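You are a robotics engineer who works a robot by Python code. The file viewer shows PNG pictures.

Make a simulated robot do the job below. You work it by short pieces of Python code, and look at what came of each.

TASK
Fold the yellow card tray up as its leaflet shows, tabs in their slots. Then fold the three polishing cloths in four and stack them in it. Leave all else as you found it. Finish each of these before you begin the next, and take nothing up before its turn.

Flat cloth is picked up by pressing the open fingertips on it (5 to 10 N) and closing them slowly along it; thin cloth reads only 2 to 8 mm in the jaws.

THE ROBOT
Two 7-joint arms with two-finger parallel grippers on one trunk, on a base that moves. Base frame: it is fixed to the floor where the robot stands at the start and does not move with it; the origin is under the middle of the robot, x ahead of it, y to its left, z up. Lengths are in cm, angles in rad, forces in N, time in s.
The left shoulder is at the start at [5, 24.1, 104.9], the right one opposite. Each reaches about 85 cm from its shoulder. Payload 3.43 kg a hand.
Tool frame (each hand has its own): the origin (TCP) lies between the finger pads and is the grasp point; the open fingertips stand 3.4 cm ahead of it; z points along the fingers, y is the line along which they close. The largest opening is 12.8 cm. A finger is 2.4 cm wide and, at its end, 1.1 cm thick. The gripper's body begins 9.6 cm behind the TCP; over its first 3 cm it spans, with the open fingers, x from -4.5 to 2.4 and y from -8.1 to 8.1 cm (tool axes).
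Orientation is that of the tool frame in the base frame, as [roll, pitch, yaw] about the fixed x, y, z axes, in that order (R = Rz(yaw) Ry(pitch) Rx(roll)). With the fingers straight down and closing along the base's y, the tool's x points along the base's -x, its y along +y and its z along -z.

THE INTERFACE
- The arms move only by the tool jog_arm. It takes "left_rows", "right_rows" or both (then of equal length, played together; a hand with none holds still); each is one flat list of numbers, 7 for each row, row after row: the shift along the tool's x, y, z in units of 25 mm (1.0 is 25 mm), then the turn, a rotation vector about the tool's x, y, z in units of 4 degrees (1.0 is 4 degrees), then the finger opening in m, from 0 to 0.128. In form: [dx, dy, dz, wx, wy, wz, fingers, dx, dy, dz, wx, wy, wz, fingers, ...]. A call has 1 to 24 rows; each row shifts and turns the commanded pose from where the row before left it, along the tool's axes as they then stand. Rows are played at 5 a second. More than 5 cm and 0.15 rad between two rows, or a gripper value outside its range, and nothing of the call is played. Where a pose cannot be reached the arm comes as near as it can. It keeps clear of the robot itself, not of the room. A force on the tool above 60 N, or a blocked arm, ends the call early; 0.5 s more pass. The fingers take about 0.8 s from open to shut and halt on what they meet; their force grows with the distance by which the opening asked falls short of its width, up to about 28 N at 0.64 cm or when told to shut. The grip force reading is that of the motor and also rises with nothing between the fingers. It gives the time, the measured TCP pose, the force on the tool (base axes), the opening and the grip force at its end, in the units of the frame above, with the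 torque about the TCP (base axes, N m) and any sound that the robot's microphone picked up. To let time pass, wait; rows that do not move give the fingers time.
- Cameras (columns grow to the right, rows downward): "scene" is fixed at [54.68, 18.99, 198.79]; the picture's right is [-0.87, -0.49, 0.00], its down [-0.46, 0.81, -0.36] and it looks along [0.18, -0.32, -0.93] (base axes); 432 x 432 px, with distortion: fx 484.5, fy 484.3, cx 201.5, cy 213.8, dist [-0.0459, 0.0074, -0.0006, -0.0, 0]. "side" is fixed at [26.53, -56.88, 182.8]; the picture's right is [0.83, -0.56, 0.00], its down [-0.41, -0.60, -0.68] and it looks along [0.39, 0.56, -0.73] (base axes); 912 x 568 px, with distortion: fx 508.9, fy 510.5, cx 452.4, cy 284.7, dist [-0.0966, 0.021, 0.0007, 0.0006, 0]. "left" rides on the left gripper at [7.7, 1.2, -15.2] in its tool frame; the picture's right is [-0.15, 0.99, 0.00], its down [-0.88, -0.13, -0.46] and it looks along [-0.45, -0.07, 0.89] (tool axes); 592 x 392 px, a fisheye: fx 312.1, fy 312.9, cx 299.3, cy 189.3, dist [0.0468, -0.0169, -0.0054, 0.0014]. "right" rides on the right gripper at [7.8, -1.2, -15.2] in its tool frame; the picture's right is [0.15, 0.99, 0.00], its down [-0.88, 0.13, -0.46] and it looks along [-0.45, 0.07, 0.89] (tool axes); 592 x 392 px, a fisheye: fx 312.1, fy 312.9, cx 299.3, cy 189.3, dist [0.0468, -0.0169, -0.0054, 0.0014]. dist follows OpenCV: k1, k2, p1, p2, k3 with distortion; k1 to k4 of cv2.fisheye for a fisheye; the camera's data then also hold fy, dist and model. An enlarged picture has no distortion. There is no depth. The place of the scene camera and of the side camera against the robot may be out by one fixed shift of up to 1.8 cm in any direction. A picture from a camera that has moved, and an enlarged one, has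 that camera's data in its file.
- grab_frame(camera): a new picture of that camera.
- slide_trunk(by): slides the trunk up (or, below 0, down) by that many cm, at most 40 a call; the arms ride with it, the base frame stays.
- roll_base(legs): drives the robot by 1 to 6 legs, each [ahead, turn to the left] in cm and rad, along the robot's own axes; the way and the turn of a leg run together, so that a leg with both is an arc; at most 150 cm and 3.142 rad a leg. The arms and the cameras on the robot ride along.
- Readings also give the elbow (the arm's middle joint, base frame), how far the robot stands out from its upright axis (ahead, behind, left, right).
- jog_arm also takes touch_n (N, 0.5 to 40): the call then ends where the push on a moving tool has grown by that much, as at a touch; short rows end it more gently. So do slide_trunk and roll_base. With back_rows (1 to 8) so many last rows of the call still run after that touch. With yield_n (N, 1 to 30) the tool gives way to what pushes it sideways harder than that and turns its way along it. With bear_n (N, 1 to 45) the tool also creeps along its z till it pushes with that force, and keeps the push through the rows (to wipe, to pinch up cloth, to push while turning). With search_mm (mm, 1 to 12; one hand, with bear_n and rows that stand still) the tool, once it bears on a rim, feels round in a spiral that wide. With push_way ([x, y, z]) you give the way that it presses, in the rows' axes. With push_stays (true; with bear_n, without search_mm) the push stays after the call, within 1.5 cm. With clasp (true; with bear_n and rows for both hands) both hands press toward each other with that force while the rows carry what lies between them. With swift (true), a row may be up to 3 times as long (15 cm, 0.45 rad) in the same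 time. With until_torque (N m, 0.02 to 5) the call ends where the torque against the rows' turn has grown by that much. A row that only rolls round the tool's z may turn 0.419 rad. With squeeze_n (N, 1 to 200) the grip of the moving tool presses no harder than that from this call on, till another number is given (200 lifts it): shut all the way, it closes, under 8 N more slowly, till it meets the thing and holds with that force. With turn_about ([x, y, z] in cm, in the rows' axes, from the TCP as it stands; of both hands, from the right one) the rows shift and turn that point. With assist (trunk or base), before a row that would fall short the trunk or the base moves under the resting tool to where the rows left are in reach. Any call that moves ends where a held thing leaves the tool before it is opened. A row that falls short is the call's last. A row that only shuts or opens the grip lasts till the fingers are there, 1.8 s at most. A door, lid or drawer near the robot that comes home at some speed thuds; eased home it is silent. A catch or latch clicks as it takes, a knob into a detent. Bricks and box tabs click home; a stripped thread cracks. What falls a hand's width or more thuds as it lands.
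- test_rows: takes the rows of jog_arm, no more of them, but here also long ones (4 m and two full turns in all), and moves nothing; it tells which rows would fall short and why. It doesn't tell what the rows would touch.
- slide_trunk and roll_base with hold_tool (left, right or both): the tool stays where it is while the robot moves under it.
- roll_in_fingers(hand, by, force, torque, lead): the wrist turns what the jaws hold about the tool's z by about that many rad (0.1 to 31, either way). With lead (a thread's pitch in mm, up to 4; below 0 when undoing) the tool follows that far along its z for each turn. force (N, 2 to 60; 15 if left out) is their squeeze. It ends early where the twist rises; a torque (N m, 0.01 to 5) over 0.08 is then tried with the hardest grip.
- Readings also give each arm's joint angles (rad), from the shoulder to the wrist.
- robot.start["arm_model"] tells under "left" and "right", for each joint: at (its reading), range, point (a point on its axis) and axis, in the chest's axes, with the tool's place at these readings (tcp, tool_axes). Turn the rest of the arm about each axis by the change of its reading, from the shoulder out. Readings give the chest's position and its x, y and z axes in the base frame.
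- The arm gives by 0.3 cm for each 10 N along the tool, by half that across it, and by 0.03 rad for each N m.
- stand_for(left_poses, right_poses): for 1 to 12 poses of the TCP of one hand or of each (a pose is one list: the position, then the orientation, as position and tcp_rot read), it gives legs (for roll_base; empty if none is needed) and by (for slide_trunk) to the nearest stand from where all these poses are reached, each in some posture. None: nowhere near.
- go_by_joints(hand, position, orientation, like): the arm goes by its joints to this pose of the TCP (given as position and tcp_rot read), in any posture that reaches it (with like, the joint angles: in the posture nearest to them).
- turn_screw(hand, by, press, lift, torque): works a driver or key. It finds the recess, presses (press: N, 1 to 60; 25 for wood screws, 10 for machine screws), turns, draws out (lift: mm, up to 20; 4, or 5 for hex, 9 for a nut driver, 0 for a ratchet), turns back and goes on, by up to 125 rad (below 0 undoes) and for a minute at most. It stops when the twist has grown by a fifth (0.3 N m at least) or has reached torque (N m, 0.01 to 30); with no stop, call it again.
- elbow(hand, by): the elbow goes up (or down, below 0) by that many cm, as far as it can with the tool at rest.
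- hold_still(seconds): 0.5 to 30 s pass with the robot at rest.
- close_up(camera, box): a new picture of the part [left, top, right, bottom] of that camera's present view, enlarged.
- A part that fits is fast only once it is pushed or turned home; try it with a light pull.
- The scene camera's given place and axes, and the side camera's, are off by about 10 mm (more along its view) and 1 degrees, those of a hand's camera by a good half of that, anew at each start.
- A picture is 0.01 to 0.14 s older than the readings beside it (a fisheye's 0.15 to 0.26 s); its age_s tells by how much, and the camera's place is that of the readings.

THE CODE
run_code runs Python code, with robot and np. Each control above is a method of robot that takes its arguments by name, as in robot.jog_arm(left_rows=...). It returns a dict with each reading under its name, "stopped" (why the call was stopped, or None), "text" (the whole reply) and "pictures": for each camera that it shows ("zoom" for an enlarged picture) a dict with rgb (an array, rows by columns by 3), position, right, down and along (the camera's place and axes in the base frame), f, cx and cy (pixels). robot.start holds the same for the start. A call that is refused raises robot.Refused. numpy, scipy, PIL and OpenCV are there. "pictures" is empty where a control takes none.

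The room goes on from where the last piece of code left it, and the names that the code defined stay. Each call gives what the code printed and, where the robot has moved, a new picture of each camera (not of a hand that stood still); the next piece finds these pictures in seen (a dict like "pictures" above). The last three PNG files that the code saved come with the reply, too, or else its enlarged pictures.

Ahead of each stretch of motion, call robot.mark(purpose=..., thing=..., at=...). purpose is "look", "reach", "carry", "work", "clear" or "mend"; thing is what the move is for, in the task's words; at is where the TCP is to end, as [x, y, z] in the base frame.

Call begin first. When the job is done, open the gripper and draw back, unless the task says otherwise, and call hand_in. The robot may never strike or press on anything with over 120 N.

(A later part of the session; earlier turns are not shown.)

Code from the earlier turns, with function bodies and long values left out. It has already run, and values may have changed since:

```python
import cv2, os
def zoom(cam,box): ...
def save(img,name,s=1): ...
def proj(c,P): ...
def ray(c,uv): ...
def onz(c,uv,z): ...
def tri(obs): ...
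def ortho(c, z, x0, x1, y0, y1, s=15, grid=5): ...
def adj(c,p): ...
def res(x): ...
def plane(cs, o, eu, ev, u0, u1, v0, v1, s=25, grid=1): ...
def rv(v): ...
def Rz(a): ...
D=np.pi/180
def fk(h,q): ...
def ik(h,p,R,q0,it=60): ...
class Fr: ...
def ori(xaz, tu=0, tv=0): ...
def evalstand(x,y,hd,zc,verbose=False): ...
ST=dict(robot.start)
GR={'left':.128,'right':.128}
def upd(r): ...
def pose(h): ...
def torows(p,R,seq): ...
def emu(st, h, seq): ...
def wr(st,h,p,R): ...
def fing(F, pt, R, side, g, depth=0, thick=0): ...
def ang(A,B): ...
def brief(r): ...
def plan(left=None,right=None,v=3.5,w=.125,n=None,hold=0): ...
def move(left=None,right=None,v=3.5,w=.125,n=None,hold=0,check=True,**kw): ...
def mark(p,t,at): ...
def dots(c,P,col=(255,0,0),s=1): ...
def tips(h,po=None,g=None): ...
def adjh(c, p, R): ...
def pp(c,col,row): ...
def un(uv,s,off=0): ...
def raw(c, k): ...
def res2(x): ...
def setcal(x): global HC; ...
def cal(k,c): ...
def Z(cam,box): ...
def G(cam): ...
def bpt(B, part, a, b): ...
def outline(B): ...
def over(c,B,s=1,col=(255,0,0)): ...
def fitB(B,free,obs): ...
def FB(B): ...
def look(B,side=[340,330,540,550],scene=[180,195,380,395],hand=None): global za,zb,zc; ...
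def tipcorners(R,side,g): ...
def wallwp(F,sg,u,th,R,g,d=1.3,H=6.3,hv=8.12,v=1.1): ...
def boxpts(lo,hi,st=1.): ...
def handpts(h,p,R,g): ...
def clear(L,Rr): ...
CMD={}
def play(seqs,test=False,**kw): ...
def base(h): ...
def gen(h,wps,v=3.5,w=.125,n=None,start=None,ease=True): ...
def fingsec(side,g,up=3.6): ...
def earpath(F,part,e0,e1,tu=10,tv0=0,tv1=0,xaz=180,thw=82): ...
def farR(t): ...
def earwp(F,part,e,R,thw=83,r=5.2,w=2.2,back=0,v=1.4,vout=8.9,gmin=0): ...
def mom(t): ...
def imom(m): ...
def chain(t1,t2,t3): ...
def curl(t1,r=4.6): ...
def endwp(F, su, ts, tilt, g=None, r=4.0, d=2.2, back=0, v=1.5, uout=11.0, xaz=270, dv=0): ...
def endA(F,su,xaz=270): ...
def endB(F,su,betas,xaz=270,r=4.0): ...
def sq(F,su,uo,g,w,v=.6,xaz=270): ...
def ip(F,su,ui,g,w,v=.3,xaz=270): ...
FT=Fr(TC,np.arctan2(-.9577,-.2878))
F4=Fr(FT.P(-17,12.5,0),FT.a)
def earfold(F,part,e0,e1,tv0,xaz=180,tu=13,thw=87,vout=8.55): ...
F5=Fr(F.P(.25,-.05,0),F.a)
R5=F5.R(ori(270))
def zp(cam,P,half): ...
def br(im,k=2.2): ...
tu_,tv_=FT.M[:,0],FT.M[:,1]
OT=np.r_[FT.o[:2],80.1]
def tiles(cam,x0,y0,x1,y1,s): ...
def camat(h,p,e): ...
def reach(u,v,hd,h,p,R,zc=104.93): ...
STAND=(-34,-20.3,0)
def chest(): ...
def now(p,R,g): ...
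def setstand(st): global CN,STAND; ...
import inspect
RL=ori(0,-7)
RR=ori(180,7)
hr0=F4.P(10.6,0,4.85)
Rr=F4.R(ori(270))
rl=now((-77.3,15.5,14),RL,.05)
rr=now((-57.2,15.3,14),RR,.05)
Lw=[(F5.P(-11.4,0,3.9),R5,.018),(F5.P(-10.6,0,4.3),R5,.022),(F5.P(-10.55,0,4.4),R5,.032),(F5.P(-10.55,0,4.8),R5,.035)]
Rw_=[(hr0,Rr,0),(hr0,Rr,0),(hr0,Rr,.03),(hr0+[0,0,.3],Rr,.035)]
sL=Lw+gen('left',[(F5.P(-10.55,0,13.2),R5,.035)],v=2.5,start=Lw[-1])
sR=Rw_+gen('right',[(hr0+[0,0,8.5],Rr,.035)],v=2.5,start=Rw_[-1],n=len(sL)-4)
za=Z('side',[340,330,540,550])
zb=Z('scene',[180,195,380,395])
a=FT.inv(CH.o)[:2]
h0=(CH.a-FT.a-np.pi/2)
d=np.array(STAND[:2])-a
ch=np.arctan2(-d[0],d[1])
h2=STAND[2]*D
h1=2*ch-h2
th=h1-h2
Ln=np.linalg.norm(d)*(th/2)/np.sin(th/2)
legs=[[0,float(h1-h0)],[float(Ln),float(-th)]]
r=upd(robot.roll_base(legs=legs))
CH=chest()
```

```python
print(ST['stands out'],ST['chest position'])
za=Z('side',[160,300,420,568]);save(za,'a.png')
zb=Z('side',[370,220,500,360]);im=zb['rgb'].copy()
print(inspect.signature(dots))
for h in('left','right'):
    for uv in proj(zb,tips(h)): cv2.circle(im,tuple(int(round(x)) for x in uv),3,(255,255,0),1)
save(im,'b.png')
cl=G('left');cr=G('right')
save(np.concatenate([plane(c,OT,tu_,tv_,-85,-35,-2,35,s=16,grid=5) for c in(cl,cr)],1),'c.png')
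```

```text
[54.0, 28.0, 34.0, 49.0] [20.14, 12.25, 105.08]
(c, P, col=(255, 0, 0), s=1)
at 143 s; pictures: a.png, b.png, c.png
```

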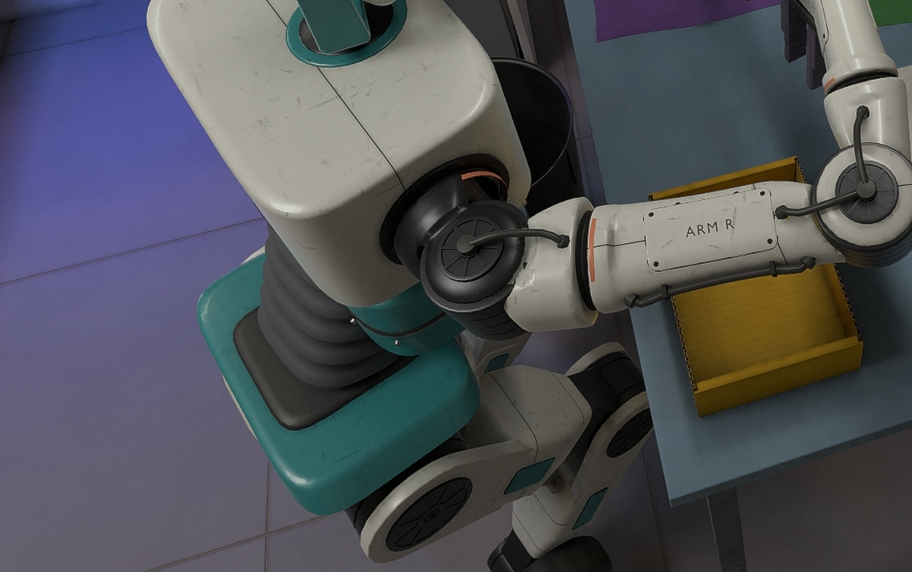

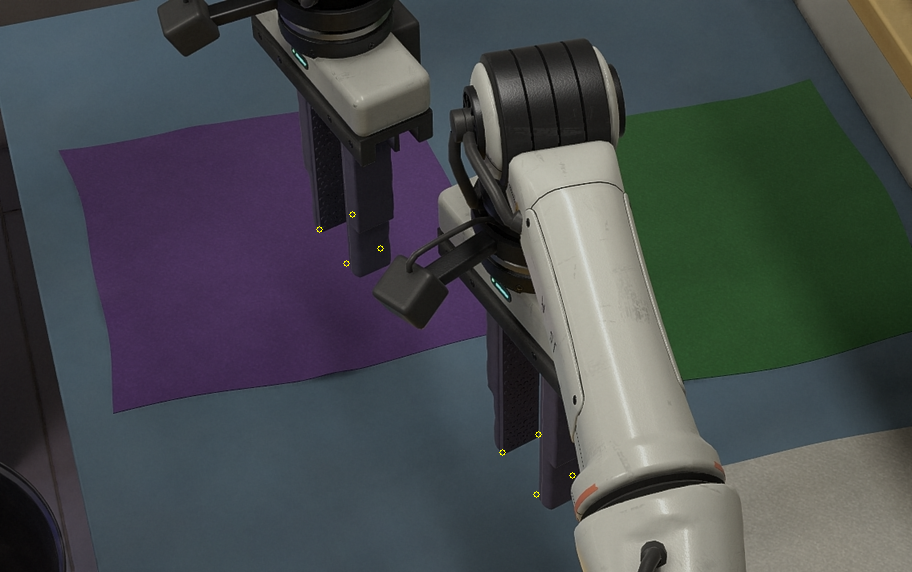

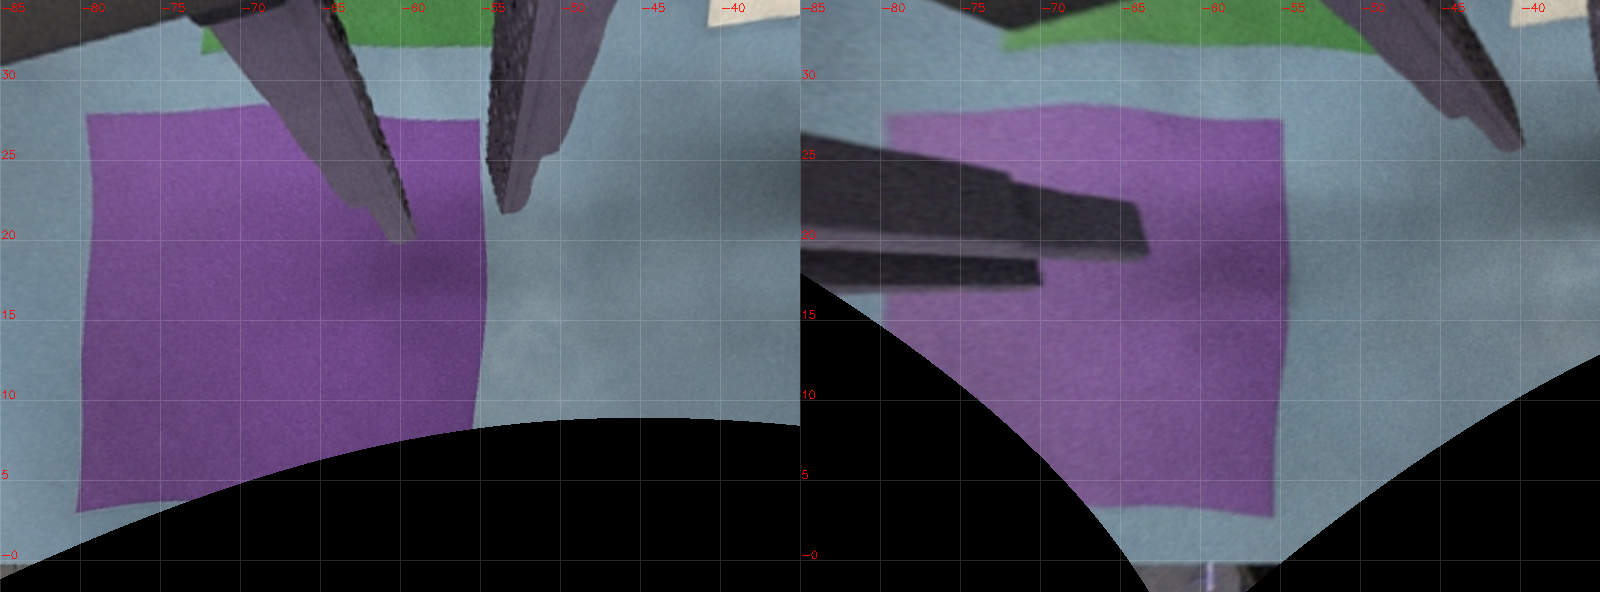

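```python
CH=chest();a=FT.inv(CH.o);setstand((a[0],a[1],(CH.a-FT.a-np.pi/2)/D));print(STAND)
def W(u,v,w,R,g,*x): return (FT.P(u,v,w),FT.R(R),g)+x
def T(u,v,tipw,R,g,*x):
    # waypoint by the point between the fingertips (tipw above the table top)
    Rw=FT.R(R);return (FT.P(u,v,tipw-.2)-Rw[:,2]*3.4,Rw,g)+x
def clr(s): return [clear(a,b) for a,b in zip(s['left'],s['right'])]
for h in('left','right'):print(FT.inv(pose(h)[0]))
RL=ori(-1,-4);RR=ori(179,4)
A=plan(left=[T(-77.7,15.45,4,RL,.052),T(-77.7,15.45,1,RL,.052,2)],right=[T(-56.8,15.1,4,RR,.052),T(-56.8,15.1,1,RR,.052,2)],w=.14)
print(clr(A));play(A,test=True)
def chain(*parts):
    return {h:sum([p[h] for p in parts],[]) for h in parts[0]}
def seq2(L,Rr,st=None,v=3.5,w=.125,n=None):
    W_={'left':L,'right':Rr};N=max(len(gen(h,x,v,w,n,st and st[h][-1][:3])) for h,x in W_.items())
    return {h:gen(h,x,v,w,N,st and st[h][-1][:3]) for h,x in W_.items()}
def both(uc,v,tw,tv,g=0,half=10.45): return [T(uc-half,v,tw,ori(0,-4,tv),g)],[T(uc+half,v,tw,ori(180,4,tv),g)]
B=seq2(*both(-46,27,11.5,-15),st=A);C=seq2(*both(-46,17,1.2,-20),st=B)
play(chain(A,B,C),test=True)
```

```text
(np.float64(-32.832375375866185), np.float64(-24.4850000444806), np.float64(25.492335676468475))
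[-56.28017982  18.82935631  13.12      ]
[-36.17327909  24.50625185  13.41      ]
[4.5, 4.3, 4.3, 4.7, 5.2, 6.0, 7.1, 6.1, 5.2, 4.5, 4.1, 3.9, 4.1, 3.4, 3.4, 3.4]
16 rows: every row is in reach
31 rows: every row is in reach
at 143 s; pictures: scene, side
```

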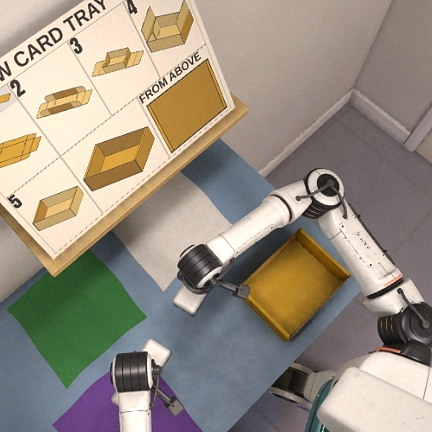

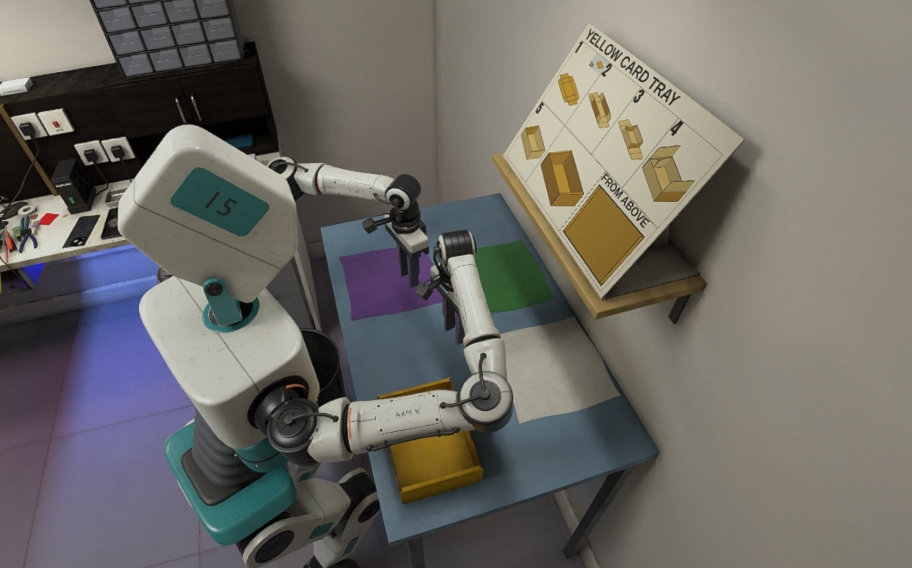

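```python
RL=ori(-1,-3);RR=ori(179,3)
A=plan(left=[T(-77.7,15.45,4,RL,.052),T(-77.7,15.45,1,RL,.052,2)],right=[T(-56.8,15.1,4,RR,.052),T(-56.8,15.1,1,RR,.052,2)],w=.14)
print(min(clr(A)))
mark('reach','purple polishing cloth',A['left'][-1][0])
if play(A,test=True): r=play(A)
def tv2(box,cams=('left','right'),s=20,name='c.png',w=0,grid=5):
    save(np.concatenate([plane(G(c) if isinstance(c,str) else c,OT+[0,0,w],tu_,tv_,*box,s=s,grid=grid) for c in cams],1),name)
tv2((-85,-50,-1,32))
```

```text
2.8
16 rows: every row is in reach
t 146.7 stopped: None
  left [71.34, 43.93, 84.39] [-3.14, -0.056, -1.878] F [-0.5, -1.6, 1.0] gap 5.16 0.0 q [1.749, 0.637, -1.777, 1.295, -1.353, 1.504, -1.395]
  right [64.94, 23.63, 84.42] [3.142, -0.049, 1.264] F [-0.4, 1.2, -0.3] gap 5.1 0.0 q [1.665, 0.098, -1.6, 1.412, -1.484, 1.517, 0.202]
  > left joints allow a turn about the tool's z of: [1.571, -4.538]
  > right joints allow a turn about the tool's z of: [2.793, -3.142]
  > stops so far: 1
at 147 s; pictures: scene, right, left, side, c.png
```

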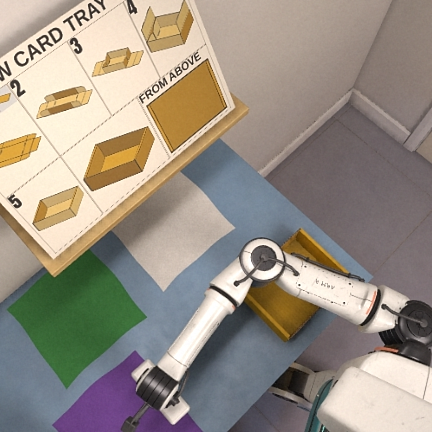

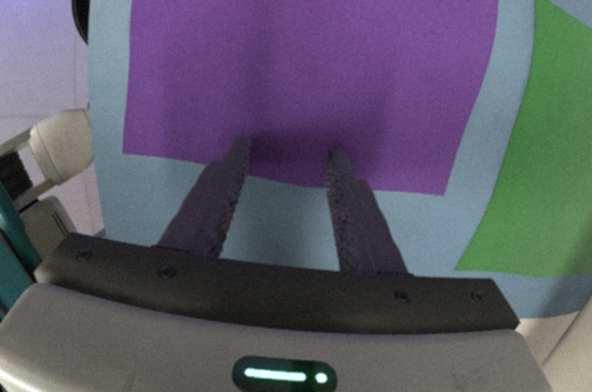

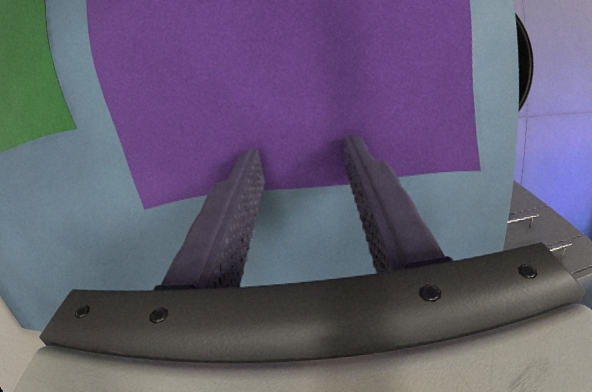

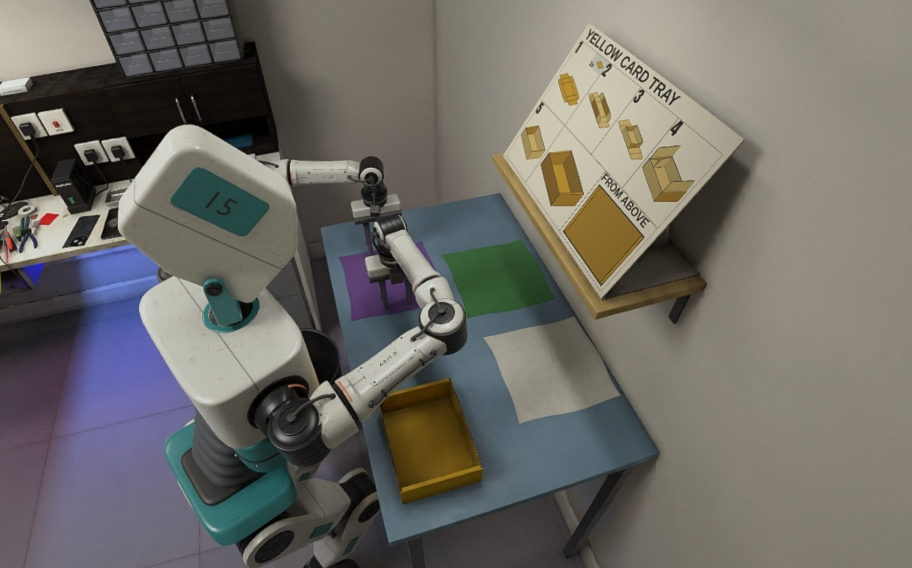

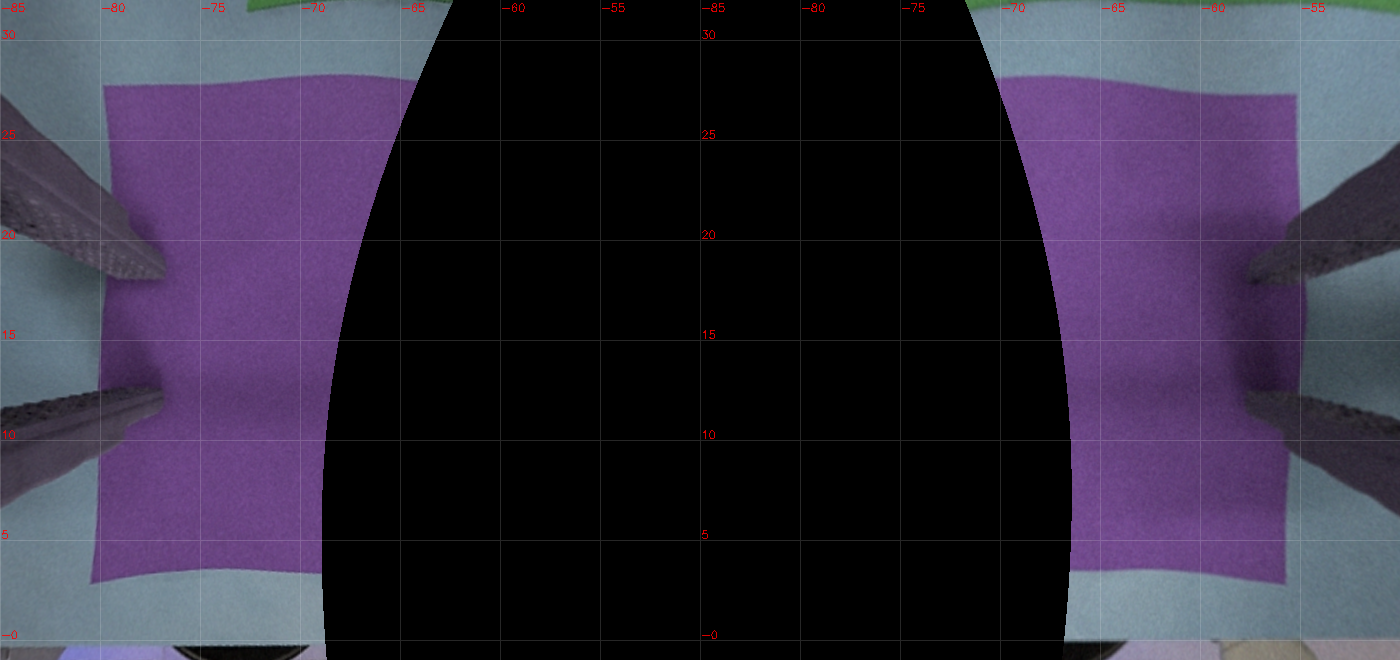

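```python
def pinch(hands,g0,F=7,ns=7,nc=11,**kw):
    gs=[g0]*ns+list(np.linspace(g0,0,nc+1)[1:])+[0]*2
    rows=[float(x) for g in gs for x in [0,0,0,0,0,0,g]]
    r=upd(robot.jog_arm(**{h+'_rows':rows for h in hands},bear_n=F,**kw));brief(r)
    for h in hands:GR[h]=0;CMD[h]=None
    return r
mark('reach','purple polishing cloth',FT.P(-77.7,15.45,3.3))
r=pinch(['left','right'],.052,squeeze_n=200)
za=Z('side',[325,215,465,335]);save(za,'a.png')
zl=Z('left',[190,60,420,260]);save(zl,'b.png')
zr=Z('right',[180,60,410,260]);save(zr,'c.png')
```

```text
t 157.6 stopped: None
  left [71.3, 43.77, 83.56] [-3.133, -0.051, -1.876] F [0.6, -3.3, 7.4] gap 0.39 4.6 q [1.733, 0.641, -1.777, 1.309, -1.368, 1.484, -1.382]
  right [64.83, 23.7, 83.61] [3.142, -0.056, 1.26] F [-1.2, 1.8, 7.2] gap 0.42 7.3 q [1.651, 0.099, -1.609, 1.419, -1.499, 1.499, 0.211]
  > left joints allow a turn about the tool's z of: [1.571, -4.538]
  > right joints allow a turn about the tool's z of: [2.793, -3.142]
  > stops so far: 1
at 158 s; pictures: scene, right, left, side, a.png, b.png, c.png
```

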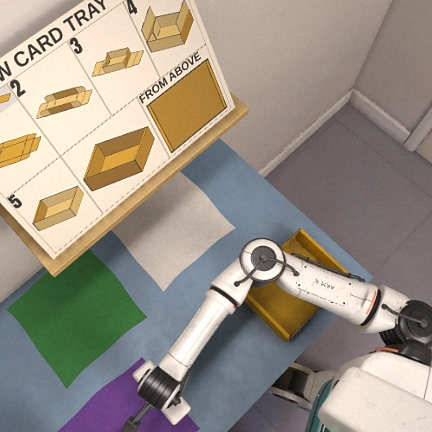

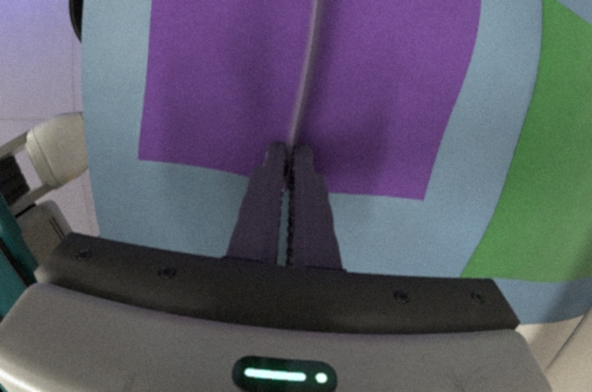

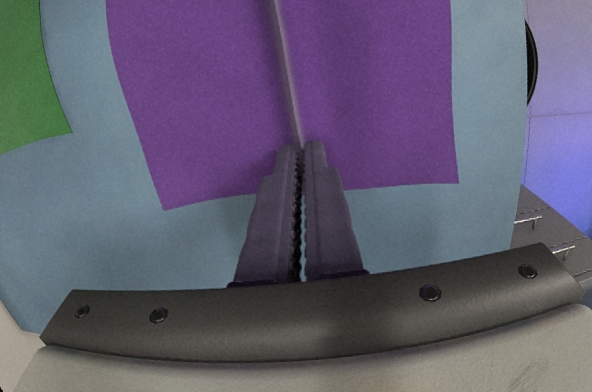

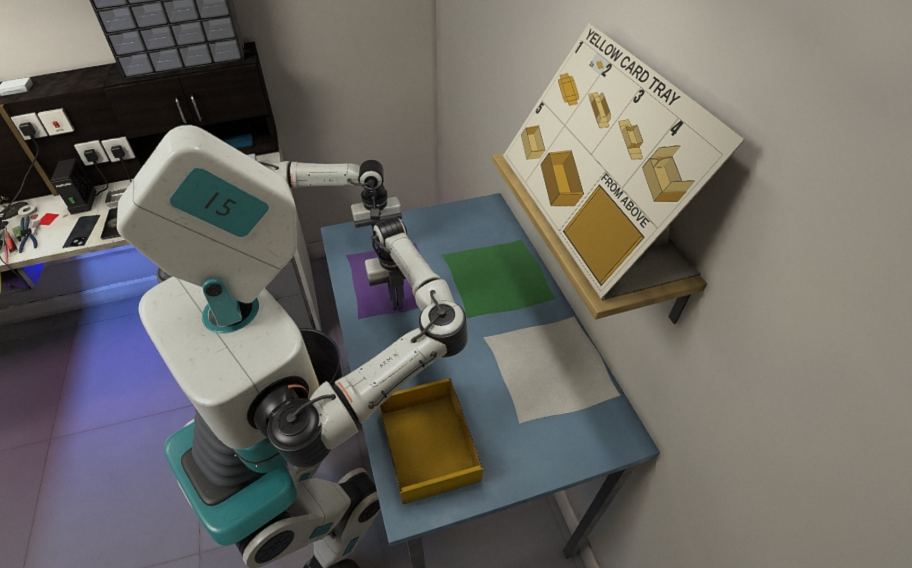

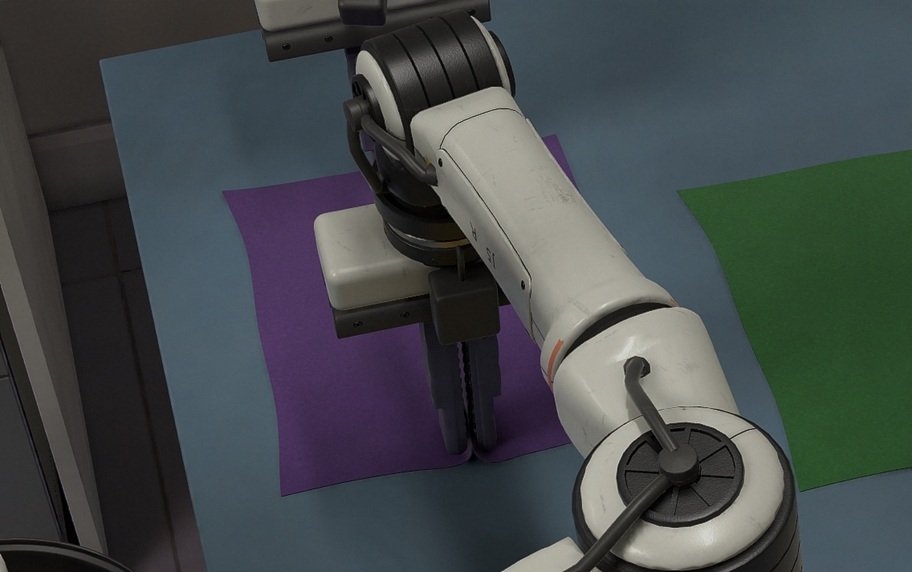

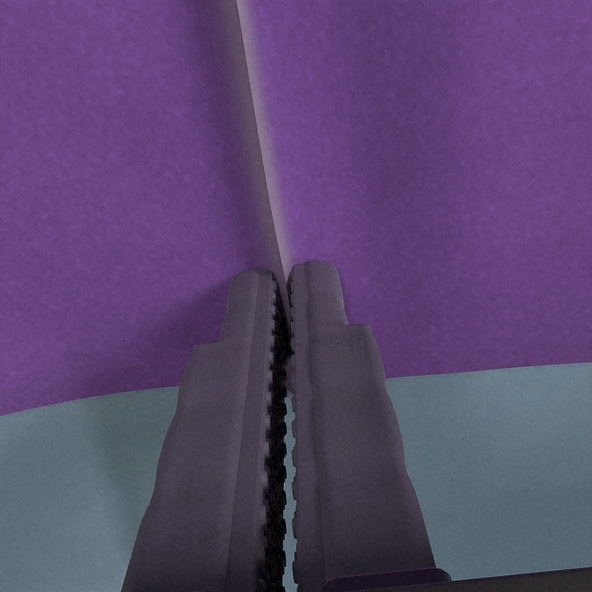

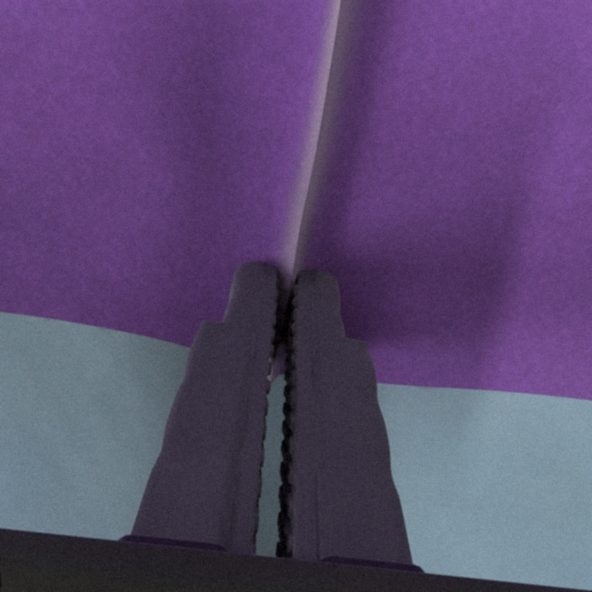

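```python
tv2((-85,-50,-1,32),grid=1,s=22)
for h in('left','right'):print(FT.inv(tips(h).mean(0)))
print(r['text'])
```

```text
[-7.75688292e+01  1.54660250e+01 -3.54539050e-02]
[-5.68498991e+01  1.50211509e+01  1.53300886e-02]
time: 157.6
left_position: [71.3, 43.77, 83.56]
left_tcp_rot: [-3.133, -0.051, -1.876]
left_force: [0.6, -3.3, 7.4]
left_mean force: [0.62, -2.33, 6.65]
left_torque: [0.47, 0.04, -0.01]
left_finger_gap: 0.39
left_finger_force: 4.6
left_joint angles: [1.733, 0.641, -1.777, 1.309, -1.368, 1.484, -1.382]
left_elbow: [44.3, 57.5, 108.9]
right_position: [64.83, 23.7, 83.61]
right_tcp_rot: [3.142, -0.056, 1.26]
right_force: [-1.2, 1.8, 7.2]
right_mean force: [-1.39, 1.61, 6.56]
right_torque: [-0.13, -0.1, -0.24]
right_finger_gap: 0.42
right_finger_force: 7.3
right_joint angles: [1.651, 0.099, -1.609, 1.419, -1.499, 1.499, 0.211]
right_elbow: [59.5, -7.2, 107.5]
left joints allow a turn about the tool's z of: [1.571, -4.538]
right joints allow a turn about the tool's z of: [2.793, -3.142]
trunk travel left (down, up): [-22.2, 17.9]
robot x, y, heading: [20.32, 12.19, 0.148]
stands out: [62.0, 28.0, 48.0, 31.0]
chest position: [20.06, 12.22, 105.07]
chest axes: [[0.9883, 0.1524, 0.0011], [-0.1524, 0.9883, 0.0003], [-0.0011, -0.0005, 1.0]]
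stops so far: 1
at 158 s; pictures: c.png
```

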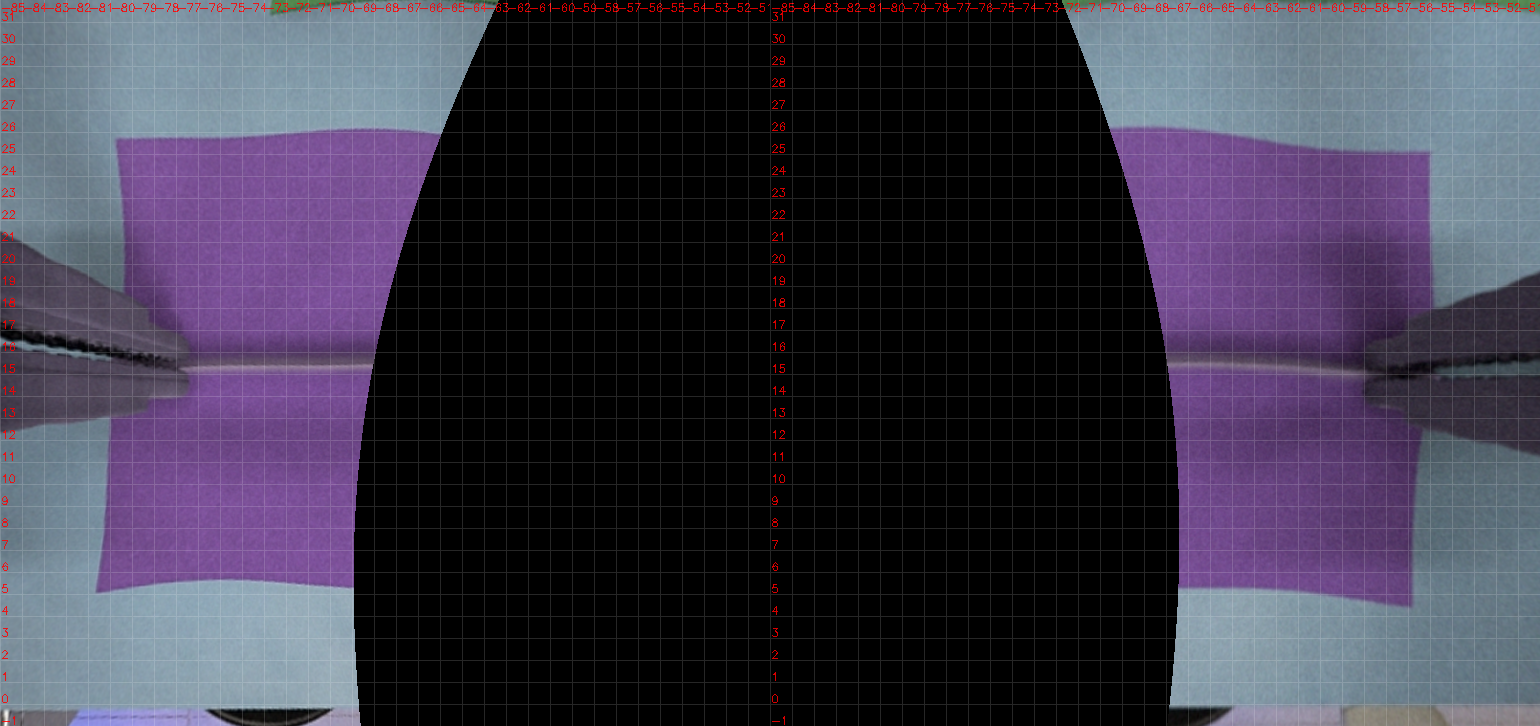

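```python
def both(uc,v,tw,tv,g=0,half=10.35,az=0,vv=None):
    c,s=np.cos(az*D),np.sin(az*D);x=() if vv is None else (vv,)
    return T(uc-half*c,v-half*s,tw,ori(az,-3,tv),g,*x),T(uc+half*c,v+half*s,tw,ori(180+az,3,tv),g,*x)
def two(wps,st=None,**k): return seq2([x[0] for x in wps],[x[1] for x in wps],st,**k)
B=two([both(-67.2,15.25,1.5,0,az=-1.2,vv=1),both(-67,15.5,7,-1,az=-1,vv=2),both(-65,17.5,11.5,-4,az=-.5,vv=2.2),both(-59,23,13,-9,vv=2.5),both(-53,28,12.5,-14,vv=2.5)])
C=two([both(-53,25,10,-16),both(-53,15,1.2,-22)],st=B)
print(min(clr(B)),min(clr(C)));play(chain(B,C),test=True)
mark('work','purple polishing cloth',B['left'][-1][0])
if play(B,test=True): r=play(B)
za=Z('side',[325,215,505,385]);save(za,'a.png')
zb=Z('scene',[40,260,212,432]);save(zb,'b.png',1.5)
```

```text
2.5 2.5
21 rows: every row is in reach
14 rows: every row is in reach
t 160.8 stopped: None
  left [78.5, 26.82, 95.26] [-2.904, -0.052, -1.88] F [2.3, -1.3, -0.5] gap 0.21 28.5 q [1.874, 0.251, -1.662, 1.089, -1.344, 1.454, -1.185]
  right [72.5, 6.65, 95.52] [2.901, -0.044, 1.292] F [-0.7, 3.3, -0.2] gap 0.21 27.8 q [1.866, 0.536, -1.538, 1.658, -1.543, 1.686, -0.019]
  > left joints allow a turn about the tool's z of: [1.745, -4.538]
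  > right joints allow a turn about the tool's z of: [2.967, -2.967]
  > stops so far: 1
at 161 s; pictures: scene, right, left, side, a.png, b.png
```

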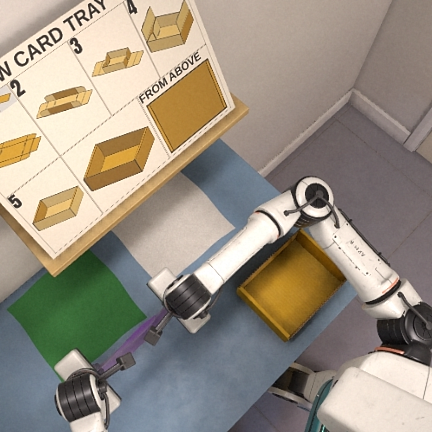

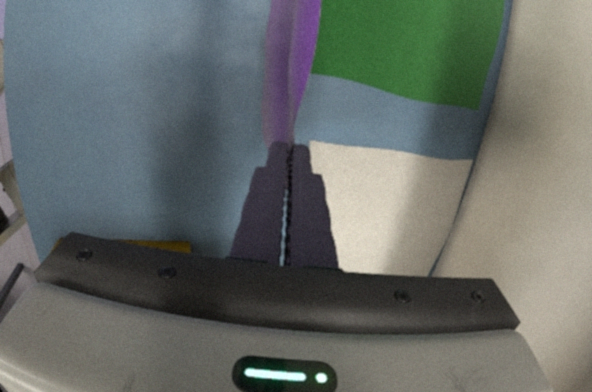

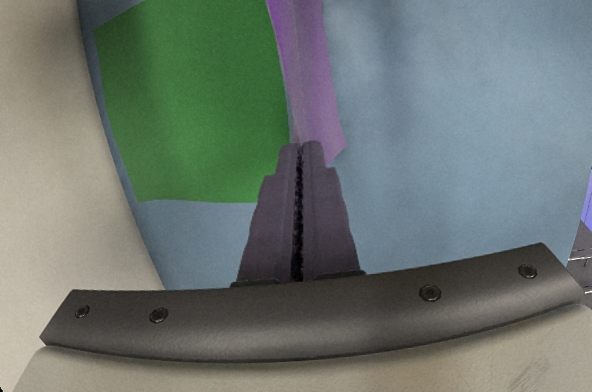

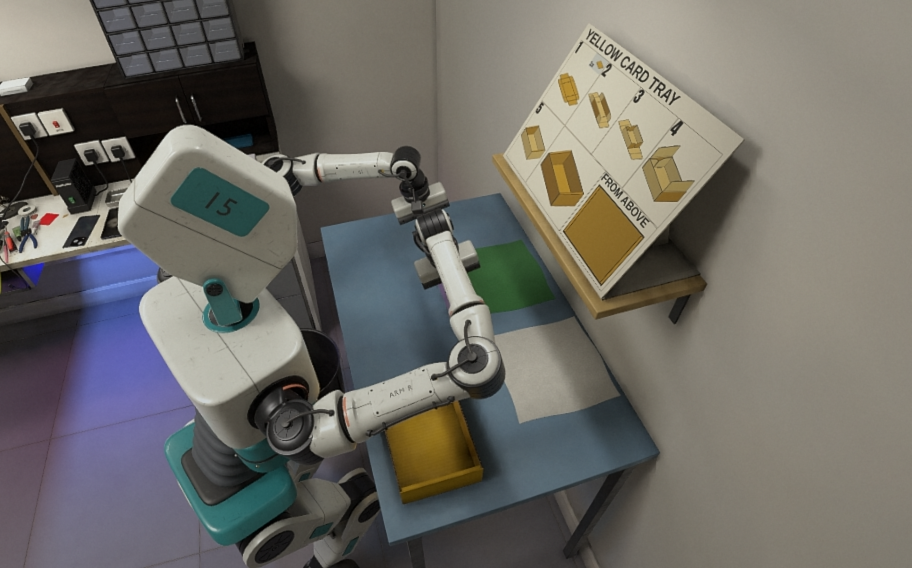

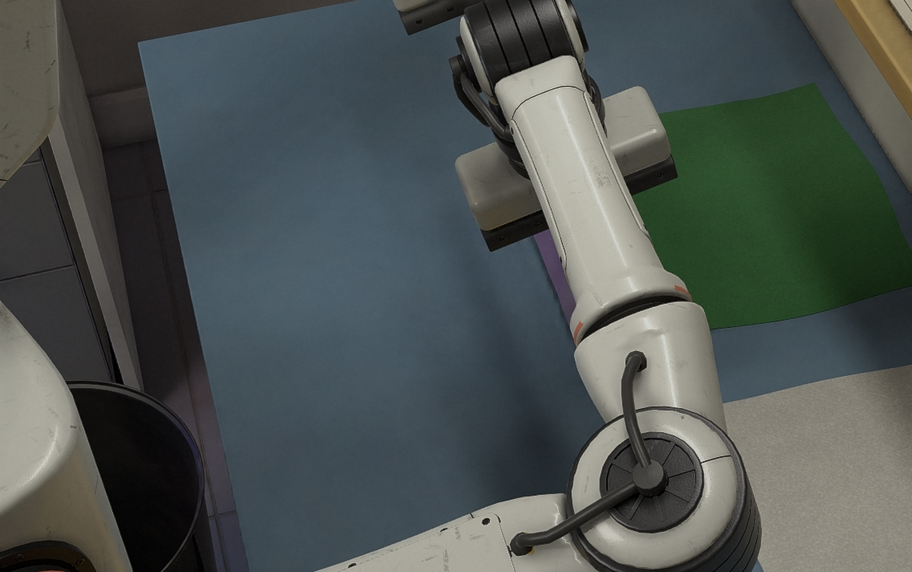

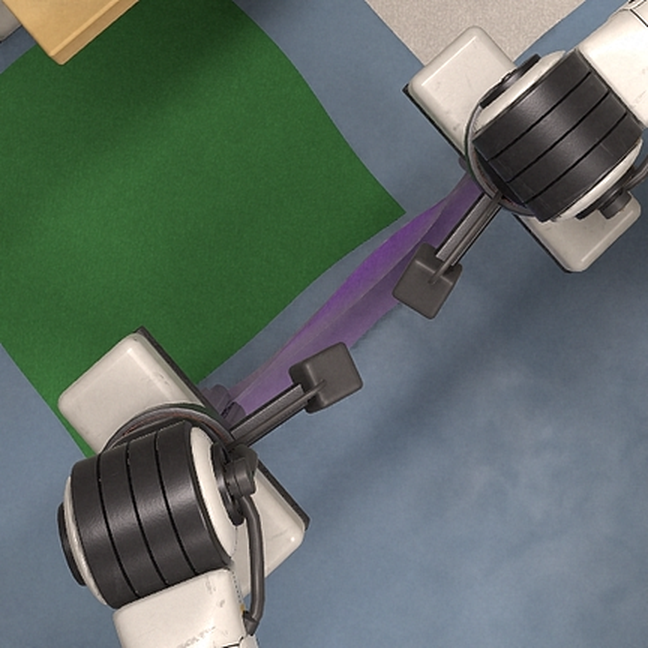

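```python
C=two([both(-53,25,10,-16,vv=2),both(-53,19.5,4.5,-20,vv=2),both(-53,15,1.4,-24,vv=1.6)])
mark('work','purple polishing cloth',C['left'][-1][0])
if play(C,test=True): r=play(C)
tv2((-70,-36,5,35),grid=1,s=22)
za=Z('side',[355,255,475,365]);save(za,'a.png')
zb=Z('scene',[70,290,212,432]);save(zb,'b.png',1.5)
```

```text
11 rows: every row is in reach
t 164.1 stopped: None
  left [65.4, 30.65, 84.52] [-2.728, -0.051, -1.885] F [2.0, 0.0, 0.6] gap 0.21 28.7 q [1.803, 0.761, -1.806, 2.039, -1.737, 1.112, -0.693]
  right [59.44, 10.59, 84.54] [2.721, -0.051, 1.3] F [-0.4, 0.7, 0.8] gap 0.21 28.2 q [1.763, 0.391, -1.705, 2.203, -1.826, 1.637, 0.672]
  > left joints allow a turn about the tool's z of: [2.269, -3.665]
  > right joints allow a turn about the tool's z of: [2.443, -3.665]
  > stops so far: 1
at 164 s; pictures: scene, right, left, side, c.png, a.png, b.png
```

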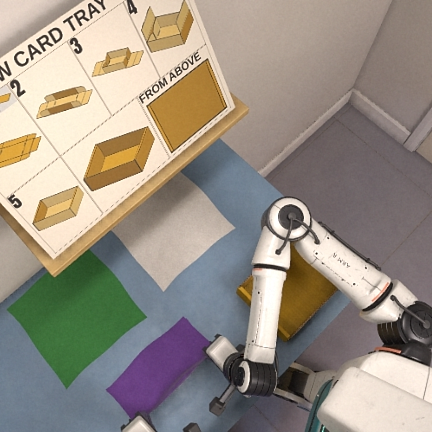

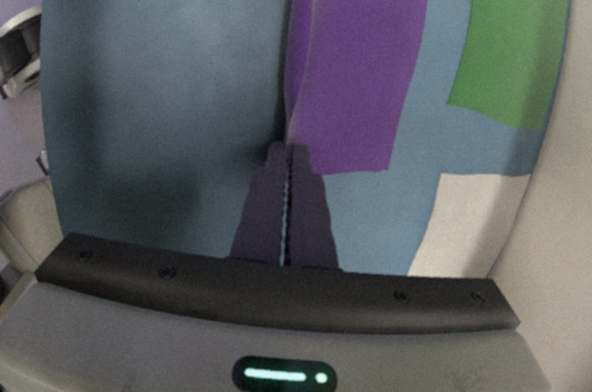

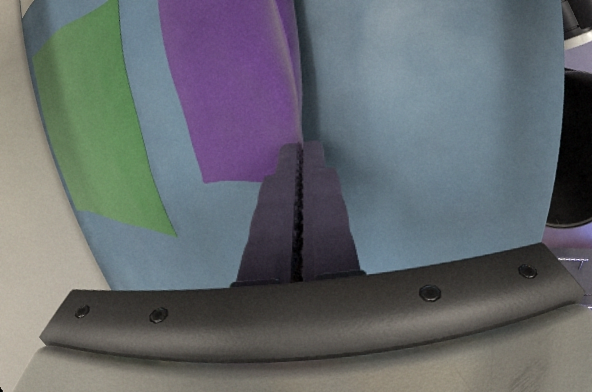

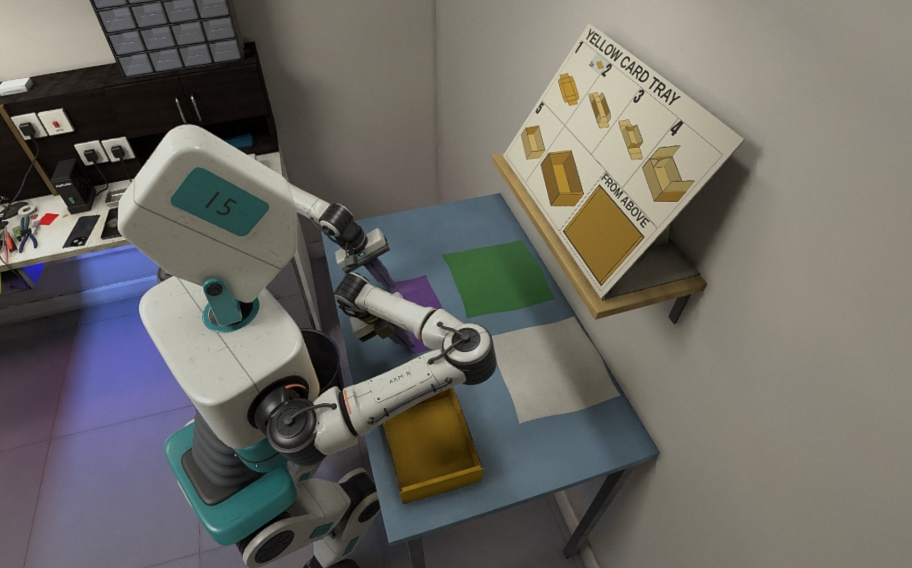

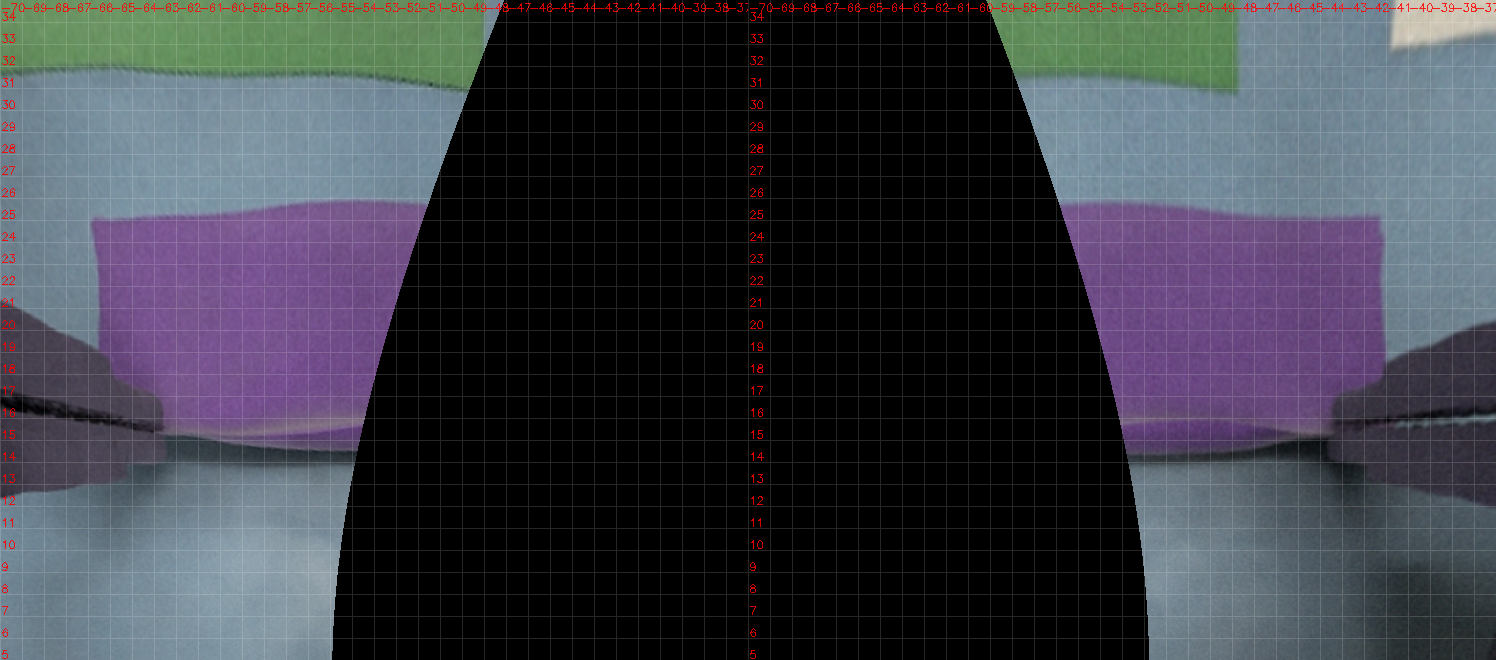

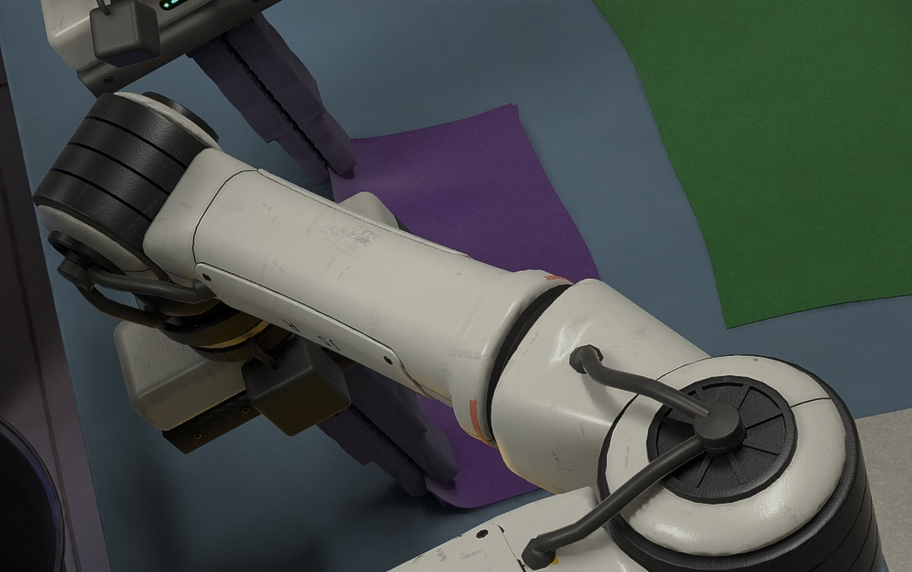

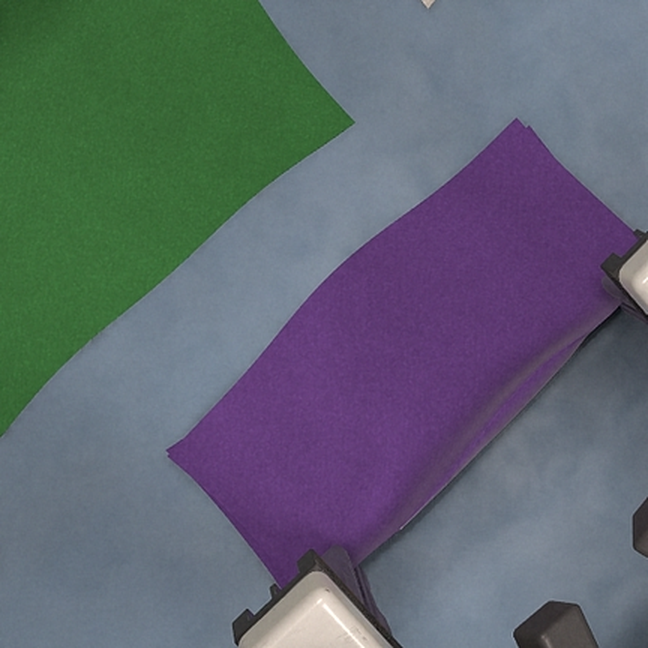

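```python
E=two([both(-53,14.8,1.4,-24,g=.02),both(-53,14.3,1.5,-24,g=.024,vv=.6),both(-53,11.8,2.0,-22,g=.024,vv=1.3),both(-53,11,6,-17,g=.03,vv=2.2,half=11.5)])
mark('clear','purple polishing cloth',E['left'][-1][0])
if play(E,test=True): r=play(E)
def views(box,cams=('left','right'),s=22,w=0):
    u0,u1,v0,v1=box;Pc=FT.P((u0+u1)/2,(v0+v1)/2,0);hf=max(u1-u0,v1-v0)
    global za,zb
    za=zp('side',Pc,int(hf*1.9));zb=zp('scene',Pc,int(hf*2.3));save(za,'a.png');save(zb,'b.png',1.5)
    tv2(box,cams=[zb if c=='scene' else za if c=='side' else c for c in cams],s=s,grid=1,w=w)
views((-70,-36,7,31),cams=('scene','left','right'),s=17)
```

```text
7 rows: every row is in reach
t 166.1 stopped: None
  left [62.31, 32.82, 89.29] [-2.838, -0.047, -1.878] F [1.3, -1.5, -0.9] gap 3.0 0.2 q [1.904, 0.817, -1.733, 2.047, -1.51, 1.29, -0.789]
  right [55.54, 10.39, 89.18] [2.843, -0.056, 1.297] F [-0.5, 0.6, -0.8] gap 2.94 0.0 q [1.813, 0.426, -1.538, 2.239, -1.581, 1.682, 0.668]
  > left joints allow a turn about the tool's z of: [2.094, -3.84]
  > right joints allow a turn about the tool's z of: [2.269, -3.665]
  > stops so far: 1
at 166 s; pictures: scene, right, left, side, a.png, b.png, c.png
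```

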